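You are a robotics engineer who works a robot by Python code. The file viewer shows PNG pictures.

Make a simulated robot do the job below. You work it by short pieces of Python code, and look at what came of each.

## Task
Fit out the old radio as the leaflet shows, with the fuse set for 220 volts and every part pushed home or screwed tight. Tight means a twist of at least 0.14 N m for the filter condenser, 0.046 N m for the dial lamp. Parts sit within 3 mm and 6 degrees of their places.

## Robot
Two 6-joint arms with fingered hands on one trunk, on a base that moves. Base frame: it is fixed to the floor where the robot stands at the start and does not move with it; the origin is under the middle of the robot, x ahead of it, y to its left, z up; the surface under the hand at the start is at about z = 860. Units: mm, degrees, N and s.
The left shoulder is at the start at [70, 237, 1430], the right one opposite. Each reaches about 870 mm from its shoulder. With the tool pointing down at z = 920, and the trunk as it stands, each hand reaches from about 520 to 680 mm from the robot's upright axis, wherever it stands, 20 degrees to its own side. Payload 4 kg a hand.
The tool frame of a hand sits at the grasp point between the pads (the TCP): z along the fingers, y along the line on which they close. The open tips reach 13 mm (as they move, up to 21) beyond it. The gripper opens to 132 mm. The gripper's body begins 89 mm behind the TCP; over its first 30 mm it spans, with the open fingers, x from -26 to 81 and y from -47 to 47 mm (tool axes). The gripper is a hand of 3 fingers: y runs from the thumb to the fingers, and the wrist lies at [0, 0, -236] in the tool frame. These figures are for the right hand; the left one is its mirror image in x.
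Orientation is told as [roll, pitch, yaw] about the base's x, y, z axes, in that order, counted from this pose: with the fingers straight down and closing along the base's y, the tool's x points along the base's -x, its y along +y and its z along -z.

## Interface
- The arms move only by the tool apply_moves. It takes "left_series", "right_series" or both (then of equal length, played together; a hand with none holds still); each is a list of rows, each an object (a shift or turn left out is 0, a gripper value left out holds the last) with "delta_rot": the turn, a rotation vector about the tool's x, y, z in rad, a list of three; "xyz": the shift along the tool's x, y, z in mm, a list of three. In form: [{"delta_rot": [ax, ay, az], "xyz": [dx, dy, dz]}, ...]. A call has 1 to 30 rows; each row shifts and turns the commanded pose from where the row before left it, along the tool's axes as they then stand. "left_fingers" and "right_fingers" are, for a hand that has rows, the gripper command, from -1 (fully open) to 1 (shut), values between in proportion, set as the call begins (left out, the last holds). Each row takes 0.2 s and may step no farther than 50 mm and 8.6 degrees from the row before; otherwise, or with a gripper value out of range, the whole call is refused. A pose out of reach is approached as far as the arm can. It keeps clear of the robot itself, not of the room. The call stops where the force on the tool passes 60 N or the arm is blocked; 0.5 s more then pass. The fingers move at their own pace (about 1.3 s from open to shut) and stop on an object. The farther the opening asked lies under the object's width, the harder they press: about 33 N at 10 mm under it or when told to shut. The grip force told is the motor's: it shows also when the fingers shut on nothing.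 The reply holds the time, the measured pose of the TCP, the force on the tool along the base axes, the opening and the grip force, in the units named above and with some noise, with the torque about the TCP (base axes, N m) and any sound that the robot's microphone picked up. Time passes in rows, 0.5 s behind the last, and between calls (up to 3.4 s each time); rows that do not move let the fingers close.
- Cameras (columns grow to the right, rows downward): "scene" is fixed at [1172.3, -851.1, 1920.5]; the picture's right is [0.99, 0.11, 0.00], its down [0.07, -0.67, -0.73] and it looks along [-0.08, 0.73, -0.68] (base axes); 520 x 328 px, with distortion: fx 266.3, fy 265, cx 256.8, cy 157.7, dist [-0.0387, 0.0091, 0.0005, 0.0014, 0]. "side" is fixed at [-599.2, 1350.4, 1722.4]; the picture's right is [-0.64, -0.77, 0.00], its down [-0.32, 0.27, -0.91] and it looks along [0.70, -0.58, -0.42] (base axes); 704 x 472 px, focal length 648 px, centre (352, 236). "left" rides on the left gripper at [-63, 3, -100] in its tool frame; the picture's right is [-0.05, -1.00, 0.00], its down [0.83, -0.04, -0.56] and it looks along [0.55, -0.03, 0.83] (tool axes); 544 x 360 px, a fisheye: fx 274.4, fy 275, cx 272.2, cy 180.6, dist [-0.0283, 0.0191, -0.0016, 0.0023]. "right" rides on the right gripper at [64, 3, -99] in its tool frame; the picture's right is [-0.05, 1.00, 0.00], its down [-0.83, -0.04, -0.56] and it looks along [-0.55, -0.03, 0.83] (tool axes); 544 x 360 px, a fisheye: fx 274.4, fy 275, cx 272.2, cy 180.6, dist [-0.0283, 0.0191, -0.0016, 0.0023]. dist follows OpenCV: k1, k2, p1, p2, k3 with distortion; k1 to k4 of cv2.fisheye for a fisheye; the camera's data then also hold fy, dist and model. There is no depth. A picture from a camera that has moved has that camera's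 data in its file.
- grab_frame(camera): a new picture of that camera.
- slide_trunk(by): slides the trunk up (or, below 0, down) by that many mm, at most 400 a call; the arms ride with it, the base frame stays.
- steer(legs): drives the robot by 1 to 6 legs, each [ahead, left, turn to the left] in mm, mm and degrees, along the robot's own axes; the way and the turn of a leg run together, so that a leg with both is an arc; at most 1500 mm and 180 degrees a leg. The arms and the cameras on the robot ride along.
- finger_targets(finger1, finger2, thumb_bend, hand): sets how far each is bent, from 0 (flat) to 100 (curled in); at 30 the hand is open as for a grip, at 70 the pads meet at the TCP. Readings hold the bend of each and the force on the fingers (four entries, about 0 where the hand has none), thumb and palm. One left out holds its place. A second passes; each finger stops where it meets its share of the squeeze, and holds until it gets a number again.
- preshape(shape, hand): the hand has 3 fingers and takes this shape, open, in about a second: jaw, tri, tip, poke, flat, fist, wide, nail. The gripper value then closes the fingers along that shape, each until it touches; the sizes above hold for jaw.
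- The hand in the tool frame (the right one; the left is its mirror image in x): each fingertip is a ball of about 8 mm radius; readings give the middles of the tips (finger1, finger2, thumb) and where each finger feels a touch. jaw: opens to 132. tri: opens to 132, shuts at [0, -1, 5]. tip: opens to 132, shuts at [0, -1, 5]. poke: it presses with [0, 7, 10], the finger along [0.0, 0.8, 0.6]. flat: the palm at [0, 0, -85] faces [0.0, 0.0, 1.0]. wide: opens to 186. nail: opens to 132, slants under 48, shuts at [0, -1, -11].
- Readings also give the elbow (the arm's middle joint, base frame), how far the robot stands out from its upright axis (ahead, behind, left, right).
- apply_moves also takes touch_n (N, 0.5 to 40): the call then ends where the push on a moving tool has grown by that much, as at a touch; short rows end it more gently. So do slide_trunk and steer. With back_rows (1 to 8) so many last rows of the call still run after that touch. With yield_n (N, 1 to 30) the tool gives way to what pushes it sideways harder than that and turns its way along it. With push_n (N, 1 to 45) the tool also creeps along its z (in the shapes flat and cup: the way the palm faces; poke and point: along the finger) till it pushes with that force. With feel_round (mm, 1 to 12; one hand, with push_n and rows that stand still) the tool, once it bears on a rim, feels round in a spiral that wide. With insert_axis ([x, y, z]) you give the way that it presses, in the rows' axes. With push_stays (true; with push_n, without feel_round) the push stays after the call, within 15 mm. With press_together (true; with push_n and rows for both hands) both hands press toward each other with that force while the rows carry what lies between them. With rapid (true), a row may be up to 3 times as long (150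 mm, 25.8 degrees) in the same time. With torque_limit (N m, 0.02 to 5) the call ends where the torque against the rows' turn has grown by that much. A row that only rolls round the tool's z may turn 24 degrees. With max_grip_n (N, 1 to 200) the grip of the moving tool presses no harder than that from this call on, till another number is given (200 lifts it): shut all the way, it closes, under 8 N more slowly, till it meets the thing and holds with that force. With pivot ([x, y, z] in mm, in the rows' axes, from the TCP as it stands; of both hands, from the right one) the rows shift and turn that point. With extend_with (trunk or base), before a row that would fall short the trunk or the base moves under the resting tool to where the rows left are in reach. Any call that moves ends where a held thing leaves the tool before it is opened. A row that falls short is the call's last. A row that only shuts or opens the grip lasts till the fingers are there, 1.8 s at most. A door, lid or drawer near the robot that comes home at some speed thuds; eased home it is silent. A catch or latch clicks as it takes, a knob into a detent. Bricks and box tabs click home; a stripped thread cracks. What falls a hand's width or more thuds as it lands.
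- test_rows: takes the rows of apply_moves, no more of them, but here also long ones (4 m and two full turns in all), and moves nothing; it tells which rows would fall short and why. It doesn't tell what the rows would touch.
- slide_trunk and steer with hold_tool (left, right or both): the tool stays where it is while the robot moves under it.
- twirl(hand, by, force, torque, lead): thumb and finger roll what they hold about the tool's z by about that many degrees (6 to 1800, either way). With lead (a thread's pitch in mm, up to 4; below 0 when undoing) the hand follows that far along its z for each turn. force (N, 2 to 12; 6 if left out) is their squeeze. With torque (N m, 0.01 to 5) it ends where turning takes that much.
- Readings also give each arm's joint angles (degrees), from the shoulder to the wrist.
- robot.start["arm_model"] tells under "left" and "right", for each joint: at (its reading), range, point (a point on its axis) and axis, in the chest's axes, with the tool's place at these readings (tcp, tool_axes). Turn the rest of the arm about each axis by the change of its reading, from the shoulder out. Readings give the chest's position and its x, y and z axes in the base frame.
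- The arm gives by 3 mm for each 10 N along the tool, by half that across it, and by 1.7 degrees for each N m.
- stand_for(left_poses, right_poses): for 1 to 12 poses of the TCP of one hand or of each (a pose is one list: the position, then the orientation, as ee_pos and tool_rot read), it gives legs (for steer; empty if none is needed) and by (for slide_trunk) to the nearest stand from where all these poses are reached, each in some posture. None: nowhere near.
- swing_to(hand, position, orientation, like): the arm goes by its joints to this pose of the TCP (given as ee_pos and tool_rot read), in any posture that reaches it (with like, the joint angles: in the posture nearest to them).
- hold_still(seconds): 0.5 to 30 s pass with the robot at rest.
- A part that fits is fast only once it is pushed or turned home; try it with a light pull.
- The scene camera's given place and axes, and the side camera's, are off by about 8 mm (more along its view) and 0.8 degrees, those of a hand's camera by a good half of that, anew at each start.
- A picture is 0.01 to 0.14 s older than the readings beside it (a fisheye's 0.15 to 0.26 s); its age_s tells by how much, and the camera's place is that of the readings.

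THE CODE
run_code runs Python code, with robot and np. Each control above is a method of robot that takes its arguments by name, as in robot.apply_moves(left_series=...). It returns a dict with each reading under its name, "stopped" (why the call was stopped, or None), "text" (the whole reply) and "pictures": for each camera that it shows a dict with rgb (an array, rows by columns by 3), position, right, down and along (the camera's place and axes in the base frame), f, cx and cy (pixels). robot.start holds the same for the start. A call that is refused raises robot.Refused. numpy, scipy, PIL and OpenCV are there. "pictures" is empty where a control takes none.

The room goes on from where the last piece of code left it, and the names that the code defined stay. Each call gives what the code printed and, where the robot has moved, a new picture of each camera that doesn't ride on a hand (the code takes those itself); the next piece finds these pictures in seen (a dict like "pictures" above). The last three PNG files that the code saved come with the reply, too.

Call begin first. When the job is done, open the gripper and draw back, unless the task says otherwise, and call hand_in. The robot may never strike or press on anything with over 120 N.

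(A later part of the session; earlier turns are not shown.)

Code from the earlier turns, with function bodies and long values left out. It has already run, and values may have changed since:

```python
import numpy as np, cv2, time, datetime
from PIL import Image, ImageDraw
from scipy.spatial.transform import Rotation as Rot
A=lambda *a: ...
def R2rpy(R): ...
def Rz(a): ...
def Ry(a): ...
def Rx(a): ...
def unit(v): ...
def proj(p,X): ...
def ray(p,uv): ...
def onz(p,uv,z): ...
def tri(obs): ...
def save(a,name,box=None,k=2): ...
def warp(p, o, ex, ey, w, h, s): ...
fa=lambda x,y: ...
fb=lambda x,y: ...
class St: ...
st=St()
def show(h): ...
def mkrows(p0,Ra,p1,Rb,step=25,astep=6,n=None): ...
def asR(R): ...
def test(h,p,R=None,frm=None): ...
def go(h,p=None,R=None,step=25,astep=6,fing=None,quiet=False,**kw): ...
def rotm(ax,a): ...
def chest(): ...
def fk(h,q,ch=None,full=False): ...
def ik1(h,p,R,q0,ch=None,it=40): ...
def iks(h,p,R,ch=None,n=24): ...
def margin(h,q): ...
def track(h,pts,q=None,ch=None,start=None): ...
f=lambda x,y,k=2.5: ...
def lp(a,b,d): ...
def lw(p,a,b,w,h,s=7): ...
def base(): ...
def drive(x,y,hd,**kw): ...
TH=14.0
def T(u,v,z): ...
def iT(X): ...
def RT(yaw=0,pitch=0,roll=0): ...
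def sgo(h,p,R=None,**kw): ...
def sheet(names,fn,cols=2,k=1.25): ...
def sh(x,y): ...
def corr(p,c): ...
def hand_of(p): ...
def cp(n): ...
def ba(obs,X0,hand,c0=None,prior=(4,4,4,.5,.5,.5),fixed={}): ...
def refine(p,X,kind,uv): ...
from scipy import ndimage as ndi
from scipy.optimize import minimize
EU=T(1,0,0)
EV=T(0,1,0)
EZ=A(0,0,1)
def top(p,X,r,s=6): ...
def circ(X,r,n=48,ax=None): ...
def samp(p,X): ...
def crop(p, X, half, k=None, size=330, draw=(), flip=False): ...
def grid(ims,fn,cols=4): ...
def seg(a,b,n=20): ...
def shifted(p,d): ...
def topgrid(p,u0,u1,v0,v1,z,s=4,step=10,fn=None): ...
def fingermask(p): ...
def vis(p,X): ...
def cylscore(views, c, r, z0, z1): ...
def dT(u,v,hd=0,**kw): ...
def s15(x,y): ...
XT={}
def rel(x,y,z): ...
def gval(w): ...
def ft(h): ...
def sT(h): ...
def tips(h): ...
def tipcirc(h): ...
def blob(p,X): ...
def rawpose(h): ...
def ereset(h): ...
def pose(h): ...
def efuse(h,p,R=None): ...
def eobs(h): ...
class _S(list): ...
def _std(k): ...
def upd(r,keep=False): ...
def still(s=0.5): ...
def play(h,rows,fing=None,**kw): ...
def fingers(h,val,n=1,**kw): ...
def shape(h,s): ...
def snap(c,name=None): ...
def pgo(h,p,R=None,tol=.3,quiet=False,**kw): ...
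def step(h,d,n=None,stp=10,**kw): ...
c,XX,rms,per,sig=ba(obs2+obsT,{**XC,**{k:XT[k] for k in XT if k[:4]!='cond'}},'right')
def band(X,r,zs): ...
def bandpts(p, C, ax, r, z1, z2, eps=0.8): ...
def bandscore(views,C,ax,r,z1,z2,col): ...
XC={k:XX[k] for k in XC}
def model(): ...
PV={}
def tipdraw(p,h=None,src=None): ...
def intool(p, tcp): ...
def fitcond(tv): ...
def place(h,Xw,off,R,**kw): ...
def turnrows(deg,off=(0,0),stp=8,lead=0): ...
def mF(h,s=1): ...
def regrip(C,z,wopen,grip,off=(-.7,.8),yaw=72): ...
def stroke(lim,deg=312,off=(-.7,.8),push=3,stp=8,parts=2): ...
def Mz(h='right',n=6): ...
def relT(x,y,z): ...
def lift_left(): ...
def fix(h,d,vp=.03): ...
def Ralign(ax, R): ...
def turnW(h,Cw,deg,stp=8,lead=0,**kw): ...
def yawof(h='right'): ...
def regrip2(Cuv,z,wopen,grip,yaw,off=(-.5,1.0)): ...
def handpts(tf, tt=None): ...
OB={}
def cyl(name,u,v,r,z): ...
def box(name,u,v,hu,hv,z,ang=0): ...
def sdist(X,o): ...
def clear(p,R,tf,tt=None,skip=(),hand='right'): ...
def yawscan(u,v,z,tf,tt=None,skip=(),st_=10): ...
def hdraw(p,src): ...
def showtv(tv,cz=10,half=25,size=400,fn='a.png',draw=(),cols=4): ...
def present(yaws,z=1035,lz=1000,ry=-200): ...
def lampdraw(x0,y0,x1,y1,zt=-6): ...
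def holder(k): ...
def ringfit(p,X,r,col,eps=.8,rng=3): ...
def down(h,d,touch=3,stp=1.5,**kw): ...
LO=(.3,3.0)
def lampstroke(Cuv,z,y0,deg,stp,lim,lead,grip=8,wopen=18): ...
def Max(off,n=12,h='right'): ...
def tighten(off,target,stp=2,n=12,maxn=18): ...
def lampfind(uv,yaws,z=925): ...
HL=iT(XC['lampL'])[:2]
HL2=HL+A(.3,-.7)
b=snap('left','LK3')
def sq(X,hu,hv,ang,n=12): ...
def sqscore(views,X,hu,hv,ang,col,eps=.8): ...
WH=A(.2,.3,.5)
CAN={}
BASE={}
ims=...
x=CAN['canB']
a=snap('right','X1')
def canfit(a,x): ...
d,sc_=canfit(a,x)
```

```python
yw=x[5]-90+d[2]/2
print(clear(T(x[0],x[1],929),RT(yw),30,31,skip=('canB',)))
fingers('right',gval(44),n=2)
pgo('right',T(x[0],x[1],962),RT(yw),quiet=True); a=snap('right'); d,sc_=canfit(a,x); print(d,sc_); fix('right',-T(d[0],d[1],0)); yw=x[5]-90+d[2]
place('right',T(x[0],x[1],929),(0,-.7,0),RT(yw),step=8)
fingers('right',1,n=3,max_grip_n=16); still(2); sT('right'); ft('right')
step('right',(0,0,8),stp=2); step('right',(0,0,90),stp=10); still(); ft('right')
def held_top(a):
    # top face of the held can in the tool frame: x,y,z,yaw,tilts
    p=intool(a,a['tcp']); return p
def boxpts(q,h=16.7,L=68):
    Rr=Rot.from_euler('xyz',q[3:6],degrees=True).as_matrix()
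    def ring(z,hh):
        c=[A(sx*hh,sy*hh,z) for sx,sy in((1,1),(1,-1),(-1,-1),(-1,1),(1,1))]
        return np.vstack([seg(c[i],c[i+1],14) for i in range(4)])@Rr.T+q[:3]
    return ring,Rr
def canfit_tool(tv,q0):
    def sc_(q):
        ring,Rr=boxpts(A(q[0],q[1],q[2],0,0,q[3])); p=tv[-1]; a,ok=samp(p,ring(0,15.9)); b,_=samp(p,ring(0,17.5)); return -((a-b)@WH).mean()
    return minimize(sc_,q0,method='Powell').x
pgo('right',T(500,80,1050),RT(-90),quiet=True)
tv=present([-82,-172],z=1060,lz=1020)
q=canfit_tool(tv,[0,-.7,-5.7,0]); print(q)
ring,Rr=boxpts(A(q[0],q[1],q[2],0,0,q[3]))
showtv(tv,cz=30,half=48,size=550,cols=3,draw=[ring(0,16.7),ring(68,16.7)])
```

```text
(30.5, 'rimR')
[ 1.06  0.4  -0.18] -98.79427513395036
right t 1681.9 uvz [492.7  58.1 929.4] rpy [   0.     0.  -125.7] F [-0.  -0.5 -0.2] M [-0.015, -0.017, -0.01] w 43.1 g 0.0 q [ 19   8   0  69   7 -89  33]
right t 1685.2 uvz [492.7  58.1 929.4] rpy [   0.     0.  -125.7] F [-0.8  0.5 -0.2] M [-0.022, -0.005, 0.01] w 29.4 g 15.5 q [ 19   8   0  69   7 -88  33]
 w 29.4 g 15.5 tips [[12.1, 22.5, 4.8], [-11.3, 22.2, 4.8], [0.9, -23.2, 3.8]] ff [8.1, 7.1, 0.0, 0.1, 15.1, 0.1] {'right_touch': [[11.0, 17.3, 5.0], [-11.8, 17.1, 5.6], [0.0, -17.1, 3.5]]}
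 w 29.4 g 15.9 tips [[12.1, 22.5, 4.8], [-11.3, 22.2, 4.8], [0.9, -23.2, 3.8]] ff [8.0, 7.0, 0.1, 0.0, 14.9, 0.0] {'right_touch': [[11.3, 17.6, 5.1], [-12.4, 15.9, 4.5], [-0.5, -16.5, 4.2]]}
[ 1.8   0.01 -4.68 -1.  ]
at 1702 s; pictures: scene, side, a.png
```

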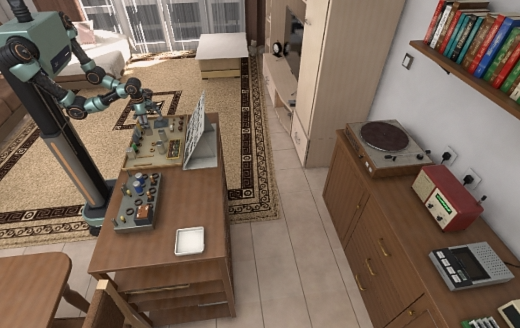

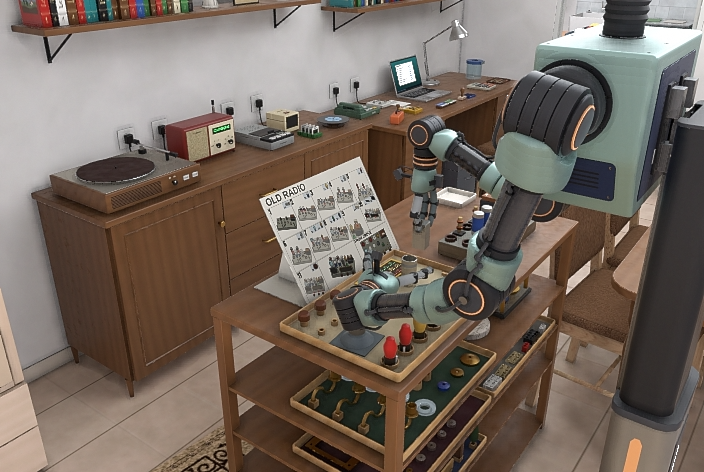

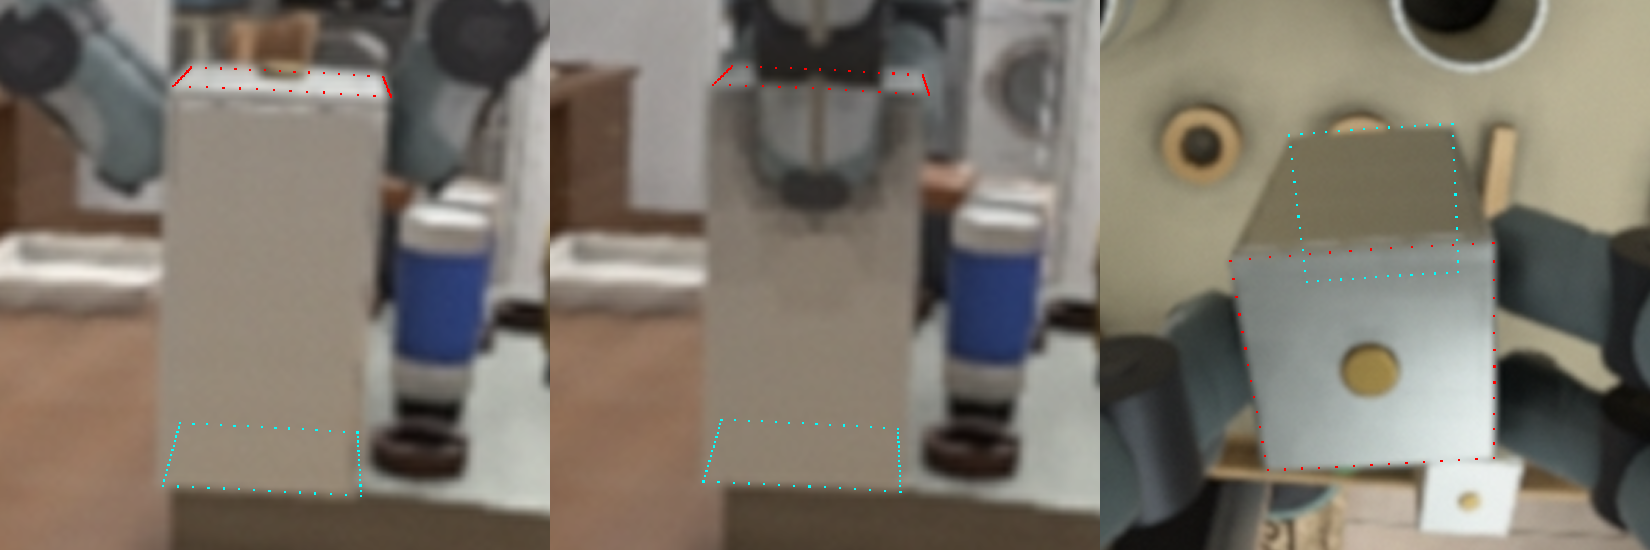

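```python
cb=A(1.2,0,63.5); cyaw=q[3]
pgo('right',relT(550,-300,1062),RT(-180),quiet=True); lift_left()
dT(-30,60); still()
pgo('left',T(500,10,1030),RT(-85,-76),quiet=True)
def basefit(a,k):
    x=BASE[k]; s=minimize(lambda d:sqscore([a],T(x[0]+d[0],x[1]+d[1],x[2]),15.3,15.3,d[2],WH),[0,0,0],method='Powell'); return s.x,s.fun
k='coilR'; x=BASE[k]; R=RT(-180+cyaw+.1)
pgo('right',T(x[0]-28,x[1],1060),R); a=snap('right','X2'); d,sc_=basefit(a,k); print(d,sc_)
d1,s1=ringfit(a,XC[k],6,A(.5,.5,0)); print(d1,s1)
grid([crop(a,T(x[0],x[1],925),50,size=600,draw=[sq(T(x[0]+d[0],x[1]+d[1],x[2]),15.3,15.3,d[2]),circ(XC[k]+T(*d1,0),6,16)]),crop(a,T(x[0],x[1],925),130,size=600,draw=[model()])],'a.png',2)
```

```text
base [-43.8  44.7  13.5]
base uv [-31.69  53.97]
right t 1716.3 uvz [ 496.6 -252.3 1059.9] rpy [  0.    0.  179.1] F [ 0.4  0.5 -0.7] M [0.017, -0.015, -0.01] w 29.0 g 16.1 q [  23    8    0   90    7 -112   90]
[-0.27 -1.72  0.35] -47.47609711374555
[-0.24 -1.74] 36.54367860158285
at 1716 s; pictures: scene, side, a.png
```

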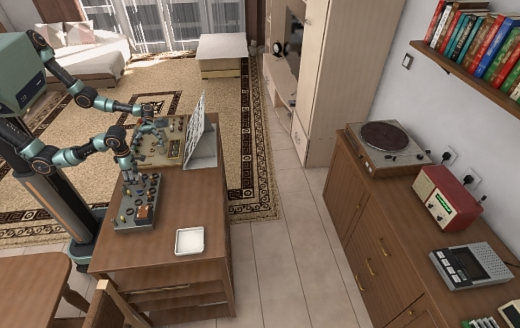

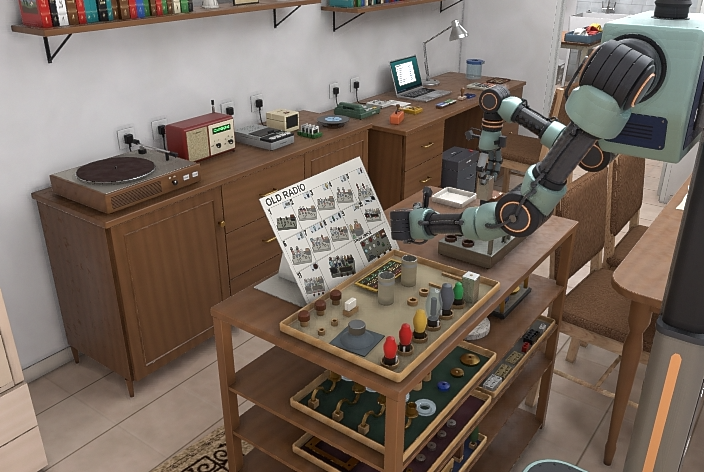

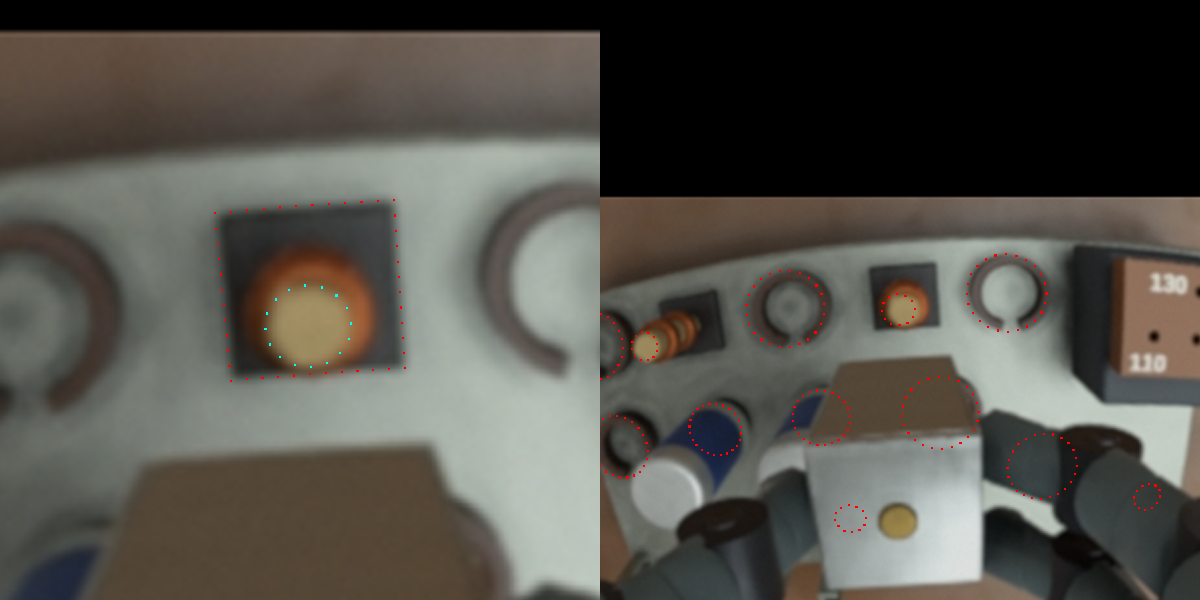

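```python
fix('right',-T(d[0],d[1],0))
place('right',T(x[0],x[1],990),cb,R,step=12,quiet=True)
place('right',T(x[0],x[1],963),cb,R,step=8)
b0=snap('left')
r=down('right',46,3,3)
if not r['stopped']: r=down('right',14,3,1)
a=snap('right'); b=snap('left'); ft('right')
dr=[sq(T(x[0],x[1],905.4),16.7,16.7,0)]
grid([crop(b0,T(x[0],x[1],950),60,size=500,draw=dr),crop(b,T(x[0],x[1],940),60,size=500,draw=dr),crop(a,T(x[0],x[1],925),45,size=500,draw=dr)],'a.png',3)
```

```text
right t 1720.0 uvz [ 523.4 -252.8 1026.6] rpy [  0.    0.  179.1] F [ 0.1  0.2 -0.5] M [-0.019, 0.005, 0.01] w 29.0 g 15.9 q [  26    7    0   78    6 -104   89]
right t 1724.6 uvz [ 523.6 -252.8  980.5] rpy [  0.    0.  179.1] F [-0.5 -0.4 -0.4] M [0.017, -0.015, 0.0] w 29.0 g 15.7 q [ 25   6   0  71   5 -96  89]
  meanF [-0.05  0.14 -0.28]
STOPPED: stopped in row 14 (right hand): the force on the tool changed by as much as was asked; the commanded pose now lies on the row's line, as far along as the tool got
  !! heard: snap
  !! stopped in row 14 (right hand): the force on the tool changed by as much as was asked; the commanded pose now lies on the row's line, as far along as the tool got
right t 1729.0 uvz [ 523.6 -252.9  969.7] rpy [  0.    0.  179.1] F [-2.3 -1.2 -1.3] M [-0.029, 0.007, -0.01] w 29.0 g 15.7 q [ 26   6   0  69   5 -94  88]
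  meanF [-1.83 -1.32 -0.57]
 w 29.0 g 15.7 tips [[12.1, 22.5, 4.8], [-12.0, 21.8, 5.5], [0.9, -23.2, 3.8]] ff [8.6, 8.6, 0.1, 0.0, 15.5, 0.1] {'right_touch': [[10.9, 17.3, 3.9], [-11.5, 16.9, 5.6], [0.9, -17.6, 4.4]]}
at 1729 s; pictures: scene, side, a.png
```

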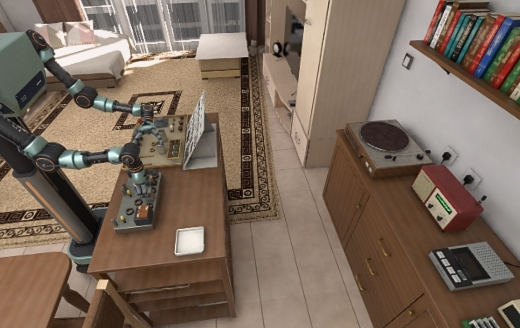

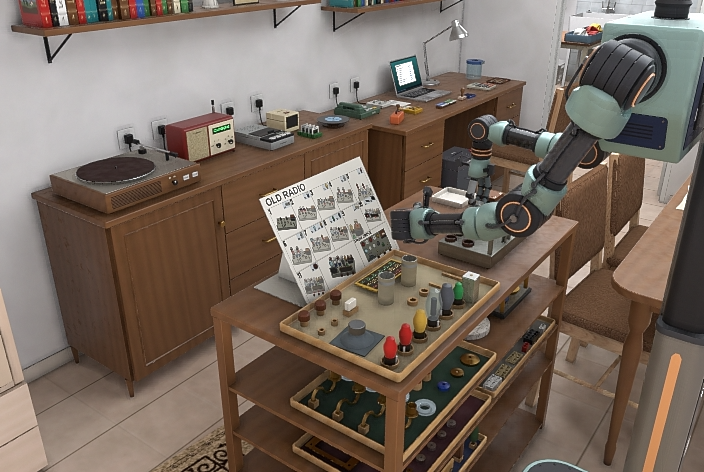

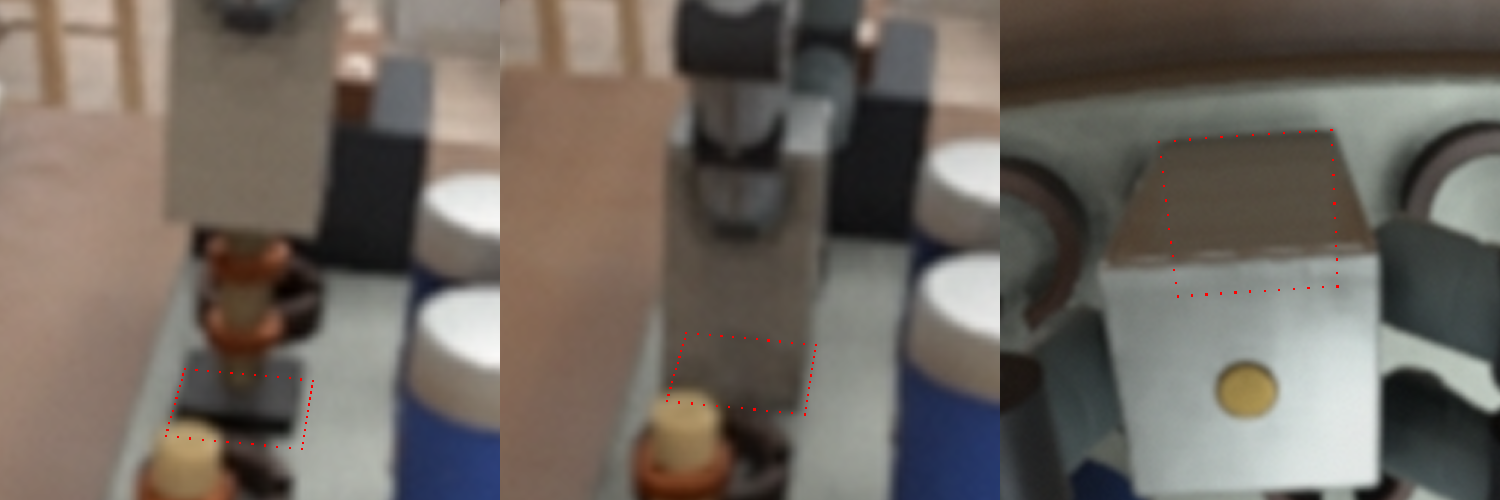

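```python
def presspull(h='right',push=8,pull=2.5,axis=(0,0,-1),maxd=8):
    ax=A(axis); d=0; z0=None
    while d<maxd:
        step(h,ax*.8); d+=.8; still(.6); F=-iT(st.r[h+'_mean force'])@ax
        if F>push: break
    print('pushed',round(d,1),'F',iT(st.r[h+'_mean force']),'raw',iT(rawpose(h)[0]))
    b=0
    while b<d+4:
        step(h,-ax*.8); b+=.8; still(.6); F=-iT(st.r[h+'_mean force'])@ax
        if F<-pull: break
    print('pulled',round(b,1),'F',iT(st.r[h+'_mean force']),'raw',iT(rawpose(h)[0]))
    while F<3 and b>-3:
        step(h,ax*.8); b-=.8; still(.6); F=-iT(st.r[h+'_mean force'])@ax
    print('end F',iT(st.r[h+'_mean force']))
presspull()
fingers('right',gval(42),n=3); step('right',(0,0,40),stp=8); still(); a=snap('right','X3')
s=minimize(lambda x:-sqscore([a],T(*x[:3]),16.7,16.7,x[3],WH),[524.5,-252.7,973.6,0],method='Powell'); print(s.x)
Image.fromarray(crop(a,T(524.5,-252.7,950),50,size=500,draw=[sq(T(*s.x[:3]),16.7,16.7,s.x[3])])).save('a.png')
del OB['canB'],OB['coilR']; box('canR',524.5,-252.6,17,17,976)
pgo('right',relT(540,-300,1058),RT(-130),quiet=True); lift_left()
dT(-90,400); still(); fingers('right',gval(44),n=2)
x=CAN['canA']; print([(y,clear(T(x[0],x[1],929),RT(y),30,31,skip=('canA',))) for y in(0,-90,-180)])
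pgo('right',T(x[0],x[1],1030),RT(-90),quiet=True); pgo('right',T(x[0],x[1],965),RT(-90)); a=snap('right'); d,sc_=canfit(a,x); print(d,sc_)
Image.fromarray(crop(a,T(x[0],x[1],925),50,size=500,draw=[sq(T(x[0]+d[0],x[1]+d[1],934.7),16.7,16.7,x[5]+d[2])])).save('b.png')
```

```text
pushed 4.8 F [-2.11 -1.93  8.74] raw [ 523.65 -253.82  969.6 ]
pulled 7.2 F [ 1.59 -0.76 -5.04] raw [ 523.63 -253.92  970.4 ]
end F [-0.63 -2.1   4.3 ]
[ 524.58 -252.65  974.41   -0.24]
base [-184.6  369.5   13.7]
base uv [-89.73 403.18]
[(0, (-8.1, 't_green')), (-90, (19.1, 't_green')), (-180, (-4.3, 't_green'))]
right t 1768.8 uvz [354.3 110.9 965. ] rpy [  0.   0. -90.] F [1.1 0.1 0.3] M [0.015, 0.017, 0.01] w 43.1 g 0.0 q [  4   9   0  95   9 -99   1]
[0.5  0.73 0.32] -82.63160385404315
at 1769 s; pictures: scene, side, a.png, b.png
```

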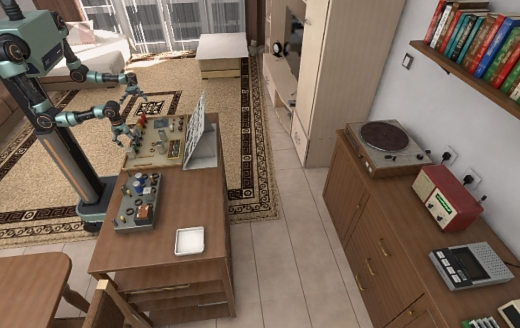

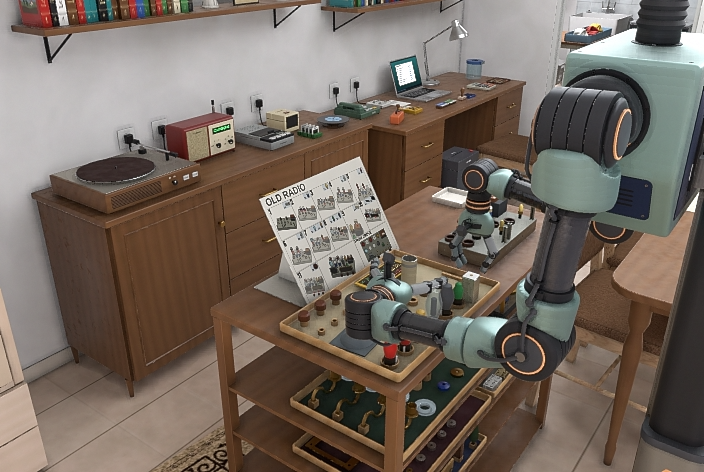

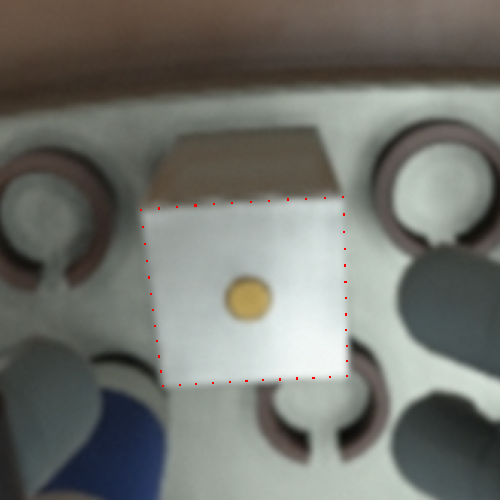

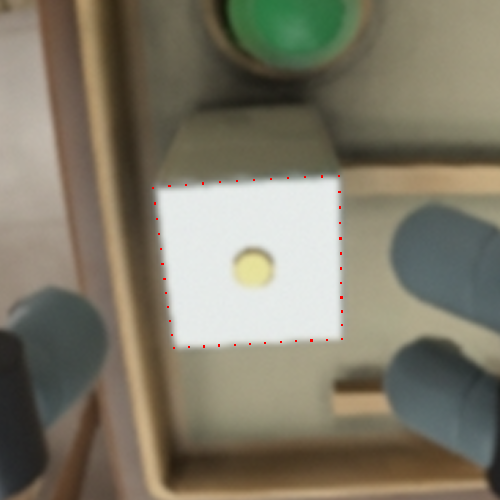

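```python
fix('right',-T(d[0],d[1],0)); yw=x[5]-90+d[2]
place('right',T(x[0],x[1],929),(0,-.5,0),RT(yw),step=8)
fingers('right',1,n=3,max_grip_n=16); still(2); sT('right'); ft('right')
step('right',(0,0,8),stp=2); step('right',(0,0,100),stp=10); still()
pgo('right',T(420,100,1050),RT(-90),quiet=True)
dT(-30,330); still()
tv=present([-82,-172],z=1060,lz=1020)
q=canfit_tool(tv,[0,-.7,-5.7,0]); print(q)
ring,Rr=boxpts(A(q[0],q[1],q[2],0,0,q[3]))
showtv(tv,cz=30,half=48,size=550,cols=3,draw=[ring(0,16.7),ring(68.7,16.7)])
pgo('right',relT(560,-280,1065),RT(-180),quiet=True); lift_left()
dT(-30,130); still()
pgo('left',T(500,70,1030),RT(-85,-76),quiet=True)
k='coilL'; x=BASE[k]; R=RT(-180+q[3]+.1)
pgo('right',T(x[0]-22,x[1],1065),R); a=snap('right','X4'); d,sc_=basefit(a,k); print(d,sc_)
d1,s1=ringfit(a,XC[k],6,A(.5,.5,0)); print(d1,s1)
grid([crop(a,T(x[0],x[1],925),50,size=600,draw=[sq(T(x[0]+d[0],x[1]+d[1],x[2]),15.3,15.3,d[2]),circ(XC[k]+T(*d1,0),6,16)]),crop(a,T(x[0],x[1],925),130,size=600,draw=[model()])],'b.png',2)
```

```text
right t 1771.0 uvz [354.7 110.8 929. ] rpy [ -0.   -0.  -89.3] F [-0.5  0.8  0.6] M [-0.022, -0.005, 0.01] w 43.1 g 0.1 q [  5   8   0  88   8 -93  -1]
right t 1774.3 uvz [354.8 111.1 929.2] rpy [ -0.   -0.  -89.3] F [-0.3  0.2 -0.3] M [0.024, 0.015, -0.02] w 29.5 g 16.6 q [  5   8   0  88   8 -93  -1]
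 w 29.5 g 16.6 tips [[12.1, 22.3, 5.6], [-11.9, 22.4, 4.7], [0.5, -24.0, 4.3]] ff [8.1, 6.9, 0.0, 0.1, 15.1, 0.0] {'right_touch': [[11.6, 16.2, 6.1], [-11.9, 16.7, 5.1], [0.1, -16.6, 4.1]]}
base [-107.3  313.5   14. ]
base uv [-28.27 330.15]
[-1.3  -0.05 -5.25 -0.62]
base [-60.3 115.1  14.2]
base uv [-30.66 126.27]
right t 1807.2 uvz [ 502.6 -149.9 1065.1] rpy [  0.    0.  179.5] F [-0.3 -0.1 -0.8] M [0.005, -0.022, -0.03] w 29.5 g 15.6 q [  24    3    0   88    2 -113   90]
[ 0.37 -0.46  0.13] -38.91930398941041
[ 0.48 -0.03] 37.62735386689504
at 1807 s; pictures: scene, side, a.png, b.png
```

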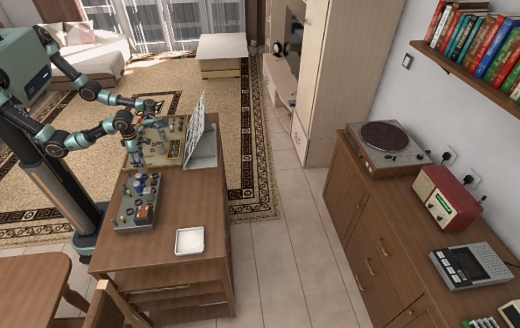

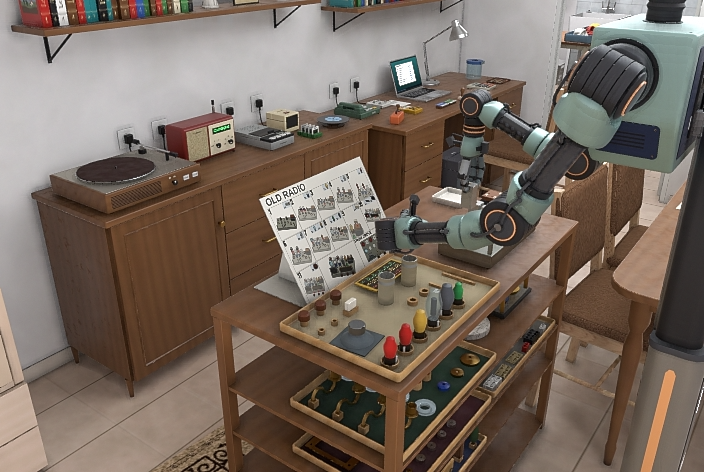

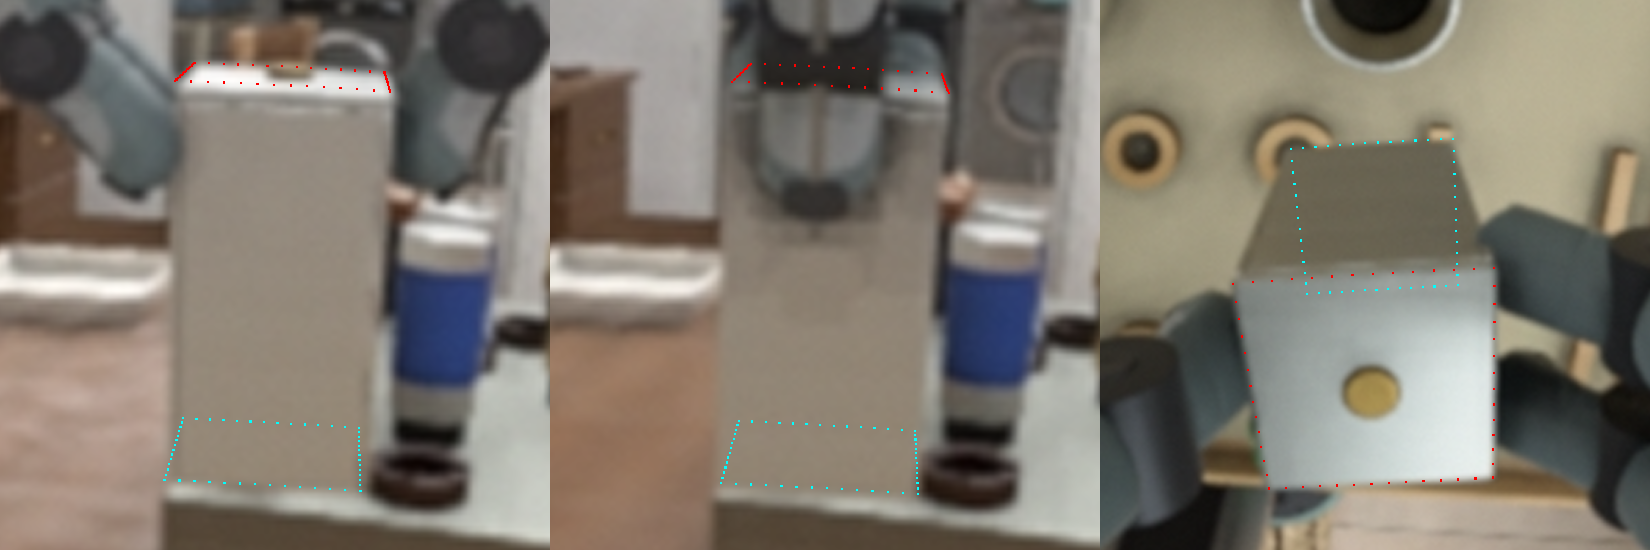

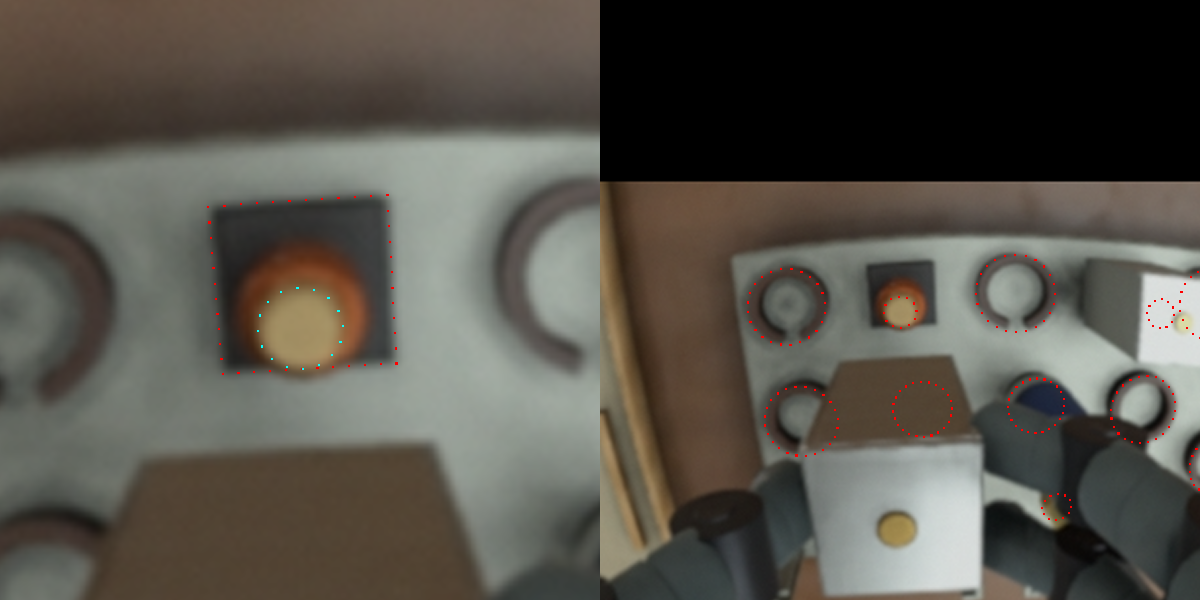

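```python
fix('right',-T(d[0],d[1],0)); cb=A(-1.1,-.3,63.5)
place('right',T(x[0],x[1],998),cb,R,step=12,quiet=True)
place('right',T(x[0],x[1],963),cb,R,step=8)
r=down('right',46,3,3)
if not r['stopped']: r=down('right',14,3,1)
if 'snap' in r['text']:
    presspull()
    fingers('right',gval(42),n=3); step('right',(0,0,40),stp=8); still(); a=snap('right','X5')
    s=minimize(lambda x:-sqscore([a],T(*x[:3]),16.7,16.7,x[3],WH),[524.5,-150.2,973.6,0],method='Powell'); print(s.x)
    b=snap('left')
    grid([crop(a,T(524.5,-150,950),50,size=600,draw=[sq(T(*s.x[:3]),16.7,16.7,s.x[3])]),crop(b,T(500,-180,940),90,size=600)],'a.png',2)
```

```text
right t 1810.4 uvz [ 525.9 -150.3 1026.6] rpy [  0.    0.  179.5] F [-0.5 -0.5 -0.5] M [-0.024, -0.015, 0.01] w 29.5 g 15.8 q [  27    2    0   78    2 -104   90]
right t 1815.1 uvz [ 526.4 -150.4  980.7] rpy [  0.    0.  179.5] F [-1.  -0.2 -0.6] M [0.049, -0.012, -0.01] w 29.5 g 15.7 q [ 26   3   0  70   2 -96  90]
  meanF [-0.01  0.19 -0.3 ]
STOPPED: stopped in row 14 (right hand): the force on the tool changed by as much as was asked; the commanded pose now lies on the row's line, as far along as the tool got
  !! heard: snap
  !! stopped in row 14 (right hand): the force on the tool changed by as much as was asked; the commanded pose now lies on the row's line, as far along as the tool got
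right t 1819.6 uvz [ 526.4 -150.4  968.2] rpy [  0.    0.  179.5] F [ 1.7 -2.1 -1.4] M [-0.051, -0.039, 0.02] w 29.8 g 15.4 q [ 26   2   0  68   1 -94  90]
  meanF [ 1.32 -1.99 -0.58]
pushed 5.6 F [-0.84 -1.41  9.2 ] raw [ 526.37 -151.13  968.5 ]
pulled 7.2 F [ 1.62  0.2  -4.22] raw [ 526.88 -150.74  969.7 ]
end F [ 1.74 -1.03  3.7 ]
[ 525.52 -151.25  974.12   -0.41]
at 1843 s; pictures: scene, side, a.png
```

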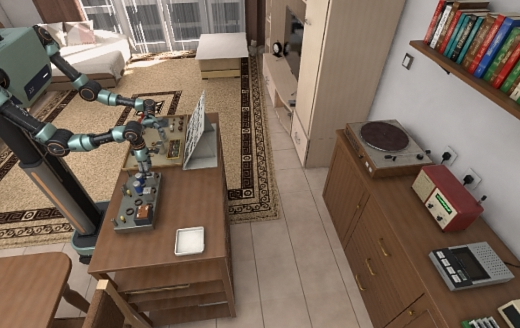

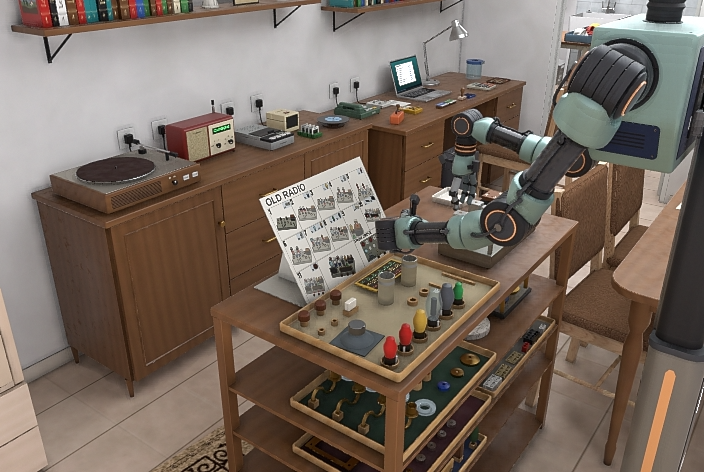

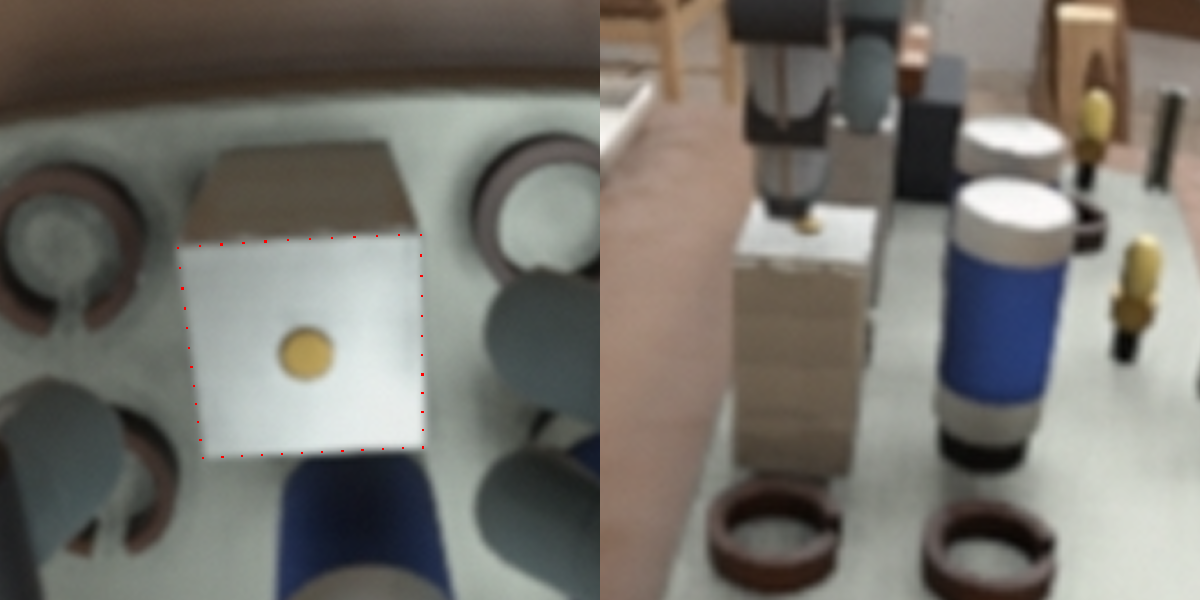

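```python
del OB['canA'],OB['coilL'],OB['lampA'],OB['lampB']; box('canL',524.7,-150.3,17,17,976)
pgo('right',T(524,-160,1055),RT(-179),quiet=True); pgo('right',relT(500,-290,1058),RT(-179),quiet=True); fingers('right',-1); lift_left()
dT(-110,720); still()
views=[(400,440,1010,-179,0),(400,370,1020,-179,0),(365,440,1010,-90,0),(340,440,1000,0,-15),(340,370,1010,0,-15),(380,440,1020,75,0)]
for i,v in enumerate(views):
    pgo('right',T(*v[:3]),RT(*v[3:]),quiet=True); snap('right','Y%d'%(i+1))
pgo('right',T(400,400,1050),RT(0),quiet=True)
pgo('left',T(330,670,965),RT(-75,-88)); snap('left','LY1')
ims=[]
for k in('redB','redA'):
    x=iT(XT[k]); ims+=[crop(cp(n),T(x[0],x[1],895),45,size=330) for n in('Y1','Y3','Y4','Y6','LY1')]
x=iT(XT['gold']); ims+=[crop(cp(n),T(x[0],x[1],895),45,size=330) for n in('Y2','Y3','Y5','Y6','LY1')]
grid(ims,'a.png',5); save(cp('LY1'),'b.png',k=2.5)
```

```text
base [-279.2  667.8   13.6]
base uv [-109.35  715.51]
left t 1885.3 uvz [329.8 669.7 965. ] rpy [  1.1 -88.  -76.1] F [ 0.   0.2 -0.2] M [0.0, 0.0, -0.01] w 131.6 g 0.1 q [  6  -5   0  48  94 -73 -36]
at 1885 s; pictures: scene, side, a.png, b.png
```

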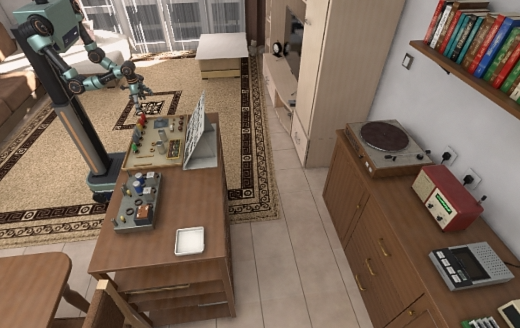

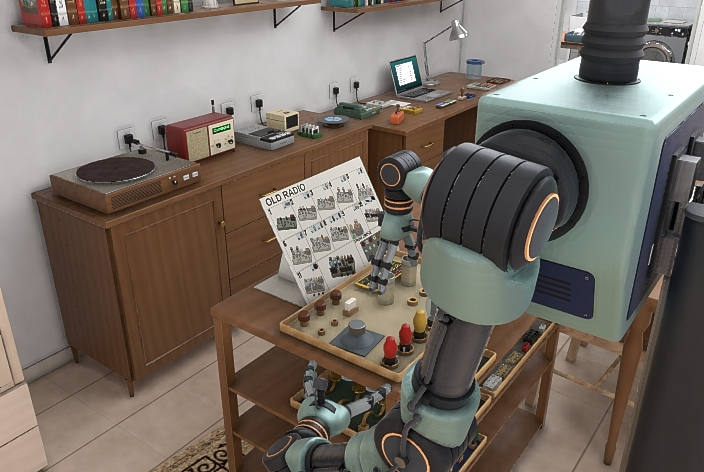

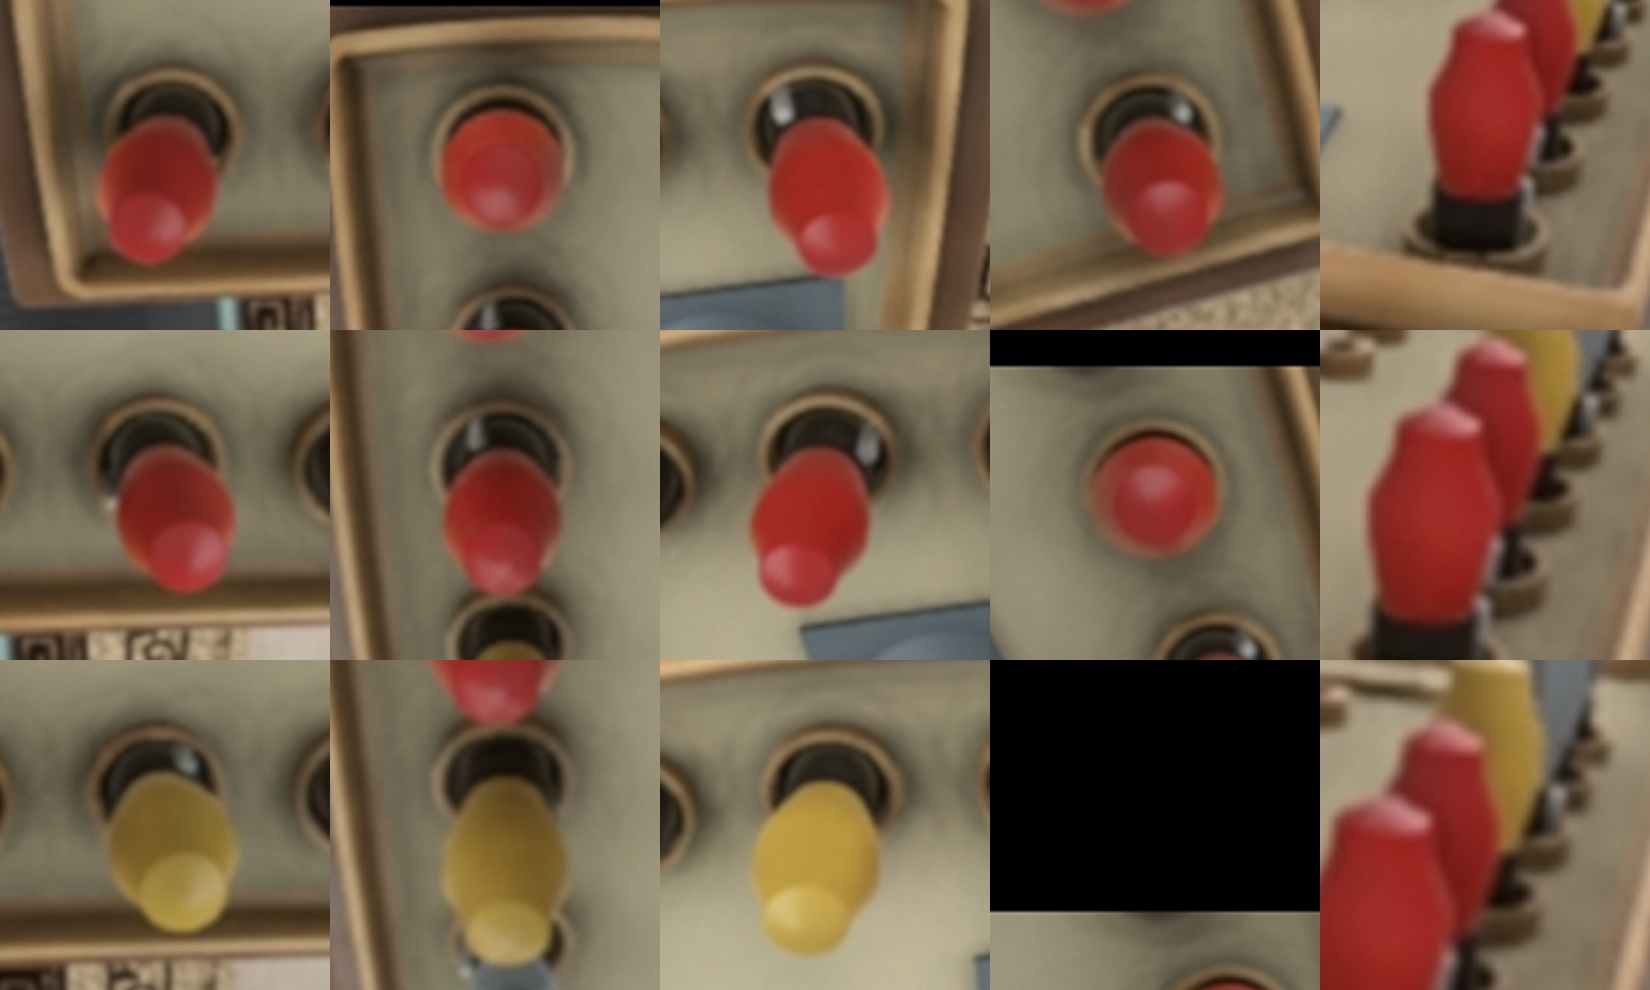

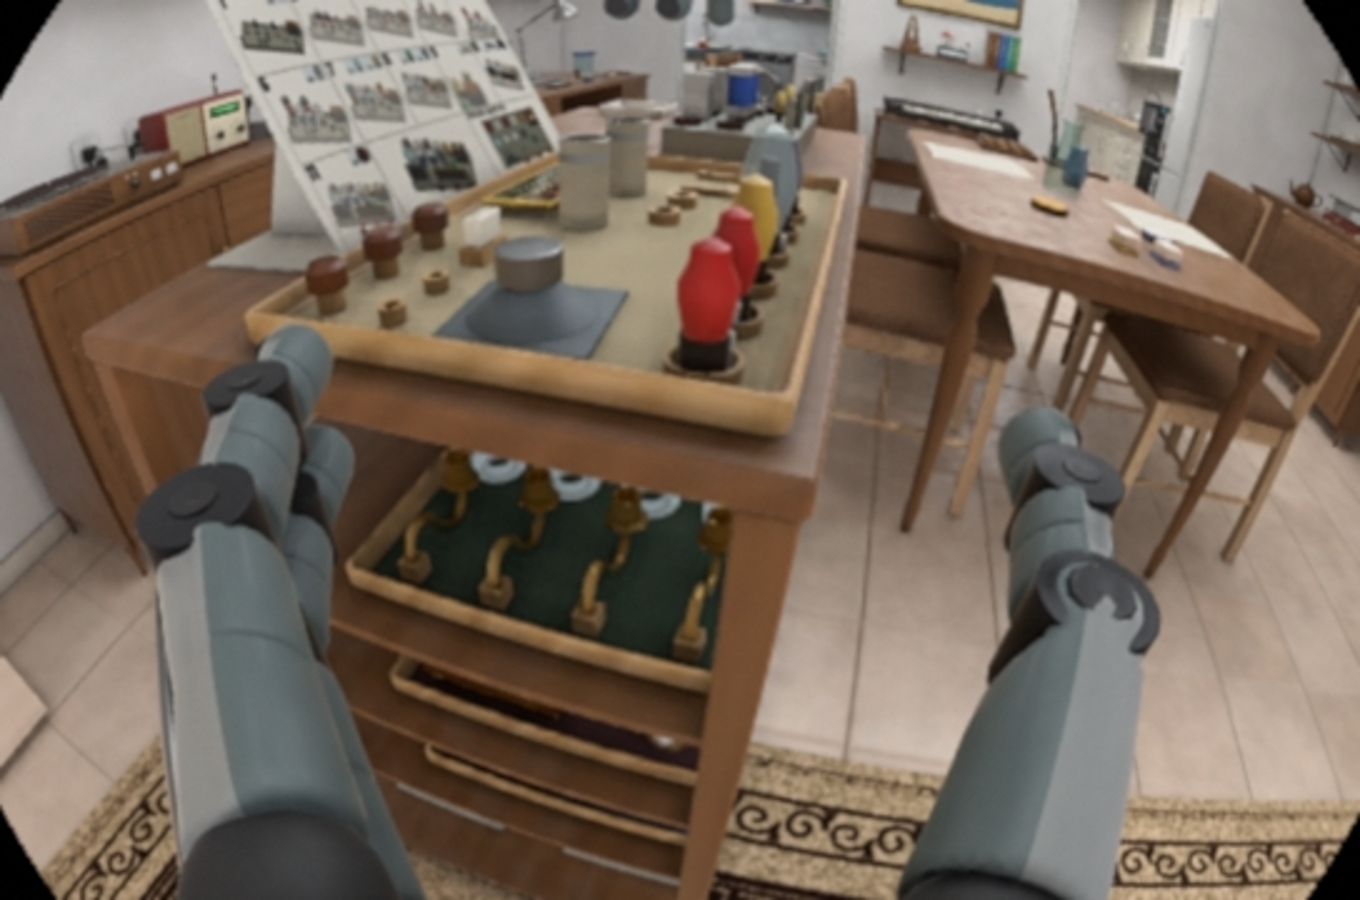

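```python
lib11=r'''
def silh(p,C,ax,prof,M,size):
    m=np.zeros((size,size),np.uint8); cs=[]
    for z,r in prof:
        uv=proj(p,circ(C+ax*z,max(r,.01),28,ax)); cs.append((np.c_[uv,np.ones(len(uv))]@M.T))
    for a,b in zip(cs[:-1],cs[1:]):
        h=cv2.convexHull(np.round(np.vstack([a,b])*16).astype(np.int32)); cv2.fillConvexPoly(m,h,255,cv2.LINE_AA,4)
    return m.astype(np.float32)/255
def cropM(p,X,half,size):
    c=proj(p,X)[0]; hp=half*p['f']/np.linalg.norm(A(X)-p['position']); k=size/(2*hp)
    return np.array([[k,0,size/2-k*c[0]],[0,k,size/2-k*c[1]]])
def prep(p,X,seg_,half=45,size=220):
    M=cropM(p,X,half,size); im=cv2.warpAffine(p['rgb'],M,(size,size),flags=cv2.INTER_CUBIC).astype(np.float32)
    return p,M,size,seg_(im),im
def silcost(pr,C,ax,prof):
    return -sum(((2*s-1)*silh(p,C,ax,prof,M,size)).sum()/size**2 for p,M,size,s,im in pr)
def silshow(pr,C,ax,prof,k=2):
    out=[]
    for p,M,size,s,im in pr:
        m=silh(p,C,ax,prof,M*k,size*k)>.5; e=m^ndi.binary_erosion(m); i=cv2.resize(np.clip(im,0,255).astype(np.uint8),None,fx=k,fy=k,interpolation=cv2.INTER_CUBIC); e[::2]=False; i[e]=(0,255,255); out.append(i)
    return out
def sig(x): return 1/(1+np.exp(-x))
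def segred(im): return sig(((im[...,0]-im[...,1])/(im.sum(2)+30)-.16)*40)
def keyscan(views,C,zs=(872,877,882),r=15):
    az=np.arange(0,360,1.); out=np.zeros(360); cnt=np.zeros(360)
    for p in views:
        N=np.outer(np.cos(np.radians(az)),EU)+np.outer(np.sin(np.radians(az)),EV); d=p['position']-C; d[2]=0
        ok=N@unit(d)>.35
        for z in zs:
            v,o=samp(p,A(C[0],C[1],z)+N*r); g=v.min(1); out+=g*(ok&o); cnt+=(ok&o)
    return ndi.gaussian_filter1d(out/np.maximum(cnt,1),3,mode='wrap')
'''
open('lib11.py','w').write(lib11); exec(lib11)
x=iT(XT['redB']); pr=[prep(cp(n),T(x[0],x[1],910),segred) for n in('Y1','Y3','Y4','Y6','U1','U7')]
def mkprof(x): return [(x[2],x[3]),(897,x[4]),(x[5],x[6]),(x[7],x[8]),(x[9],x[10]),(x[11],2)]
s=minimize(lambda x:silcost(pr,T(x[0],x[1],0),EZ,mkprof(x)),[x[0],x[1],886,11,13.5,910,15,923,10.5,932,9,936],method='Powell',options=dict(xtol=.05,ftol=1e-4,maxfev=2500)); print(s.x)
xr=s.x; prof_red=mkprof(s.x)
pl=prep(cp('LY1'),T(x[0],x[1],905),segred)
grid(silshow(pr+[pl],T(xr[0],xr[1],0),EZ,prof_red),'a.png',4)
for k,ns in(('redB',['Y4','Y6']),('redA',['Y3','Y4']),('gold',['Y2','T7','U7'])):
    x=iT(XT[k]); print(k,[int(np.argmax(keyscan([cp(n)],T(x[0],x[1],0),zs=(876,880,884),r=14.5))) for n in ns])
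```

```text
[365.21 468.   888.83  11.75  12.17 908.16  15.48 930.34  10.59 935.49   7.97 936.  ]
redB [228, 214]
redA [112, 121]
gold [328, 333, 320]
at 1885 s; pictures: a.png
```

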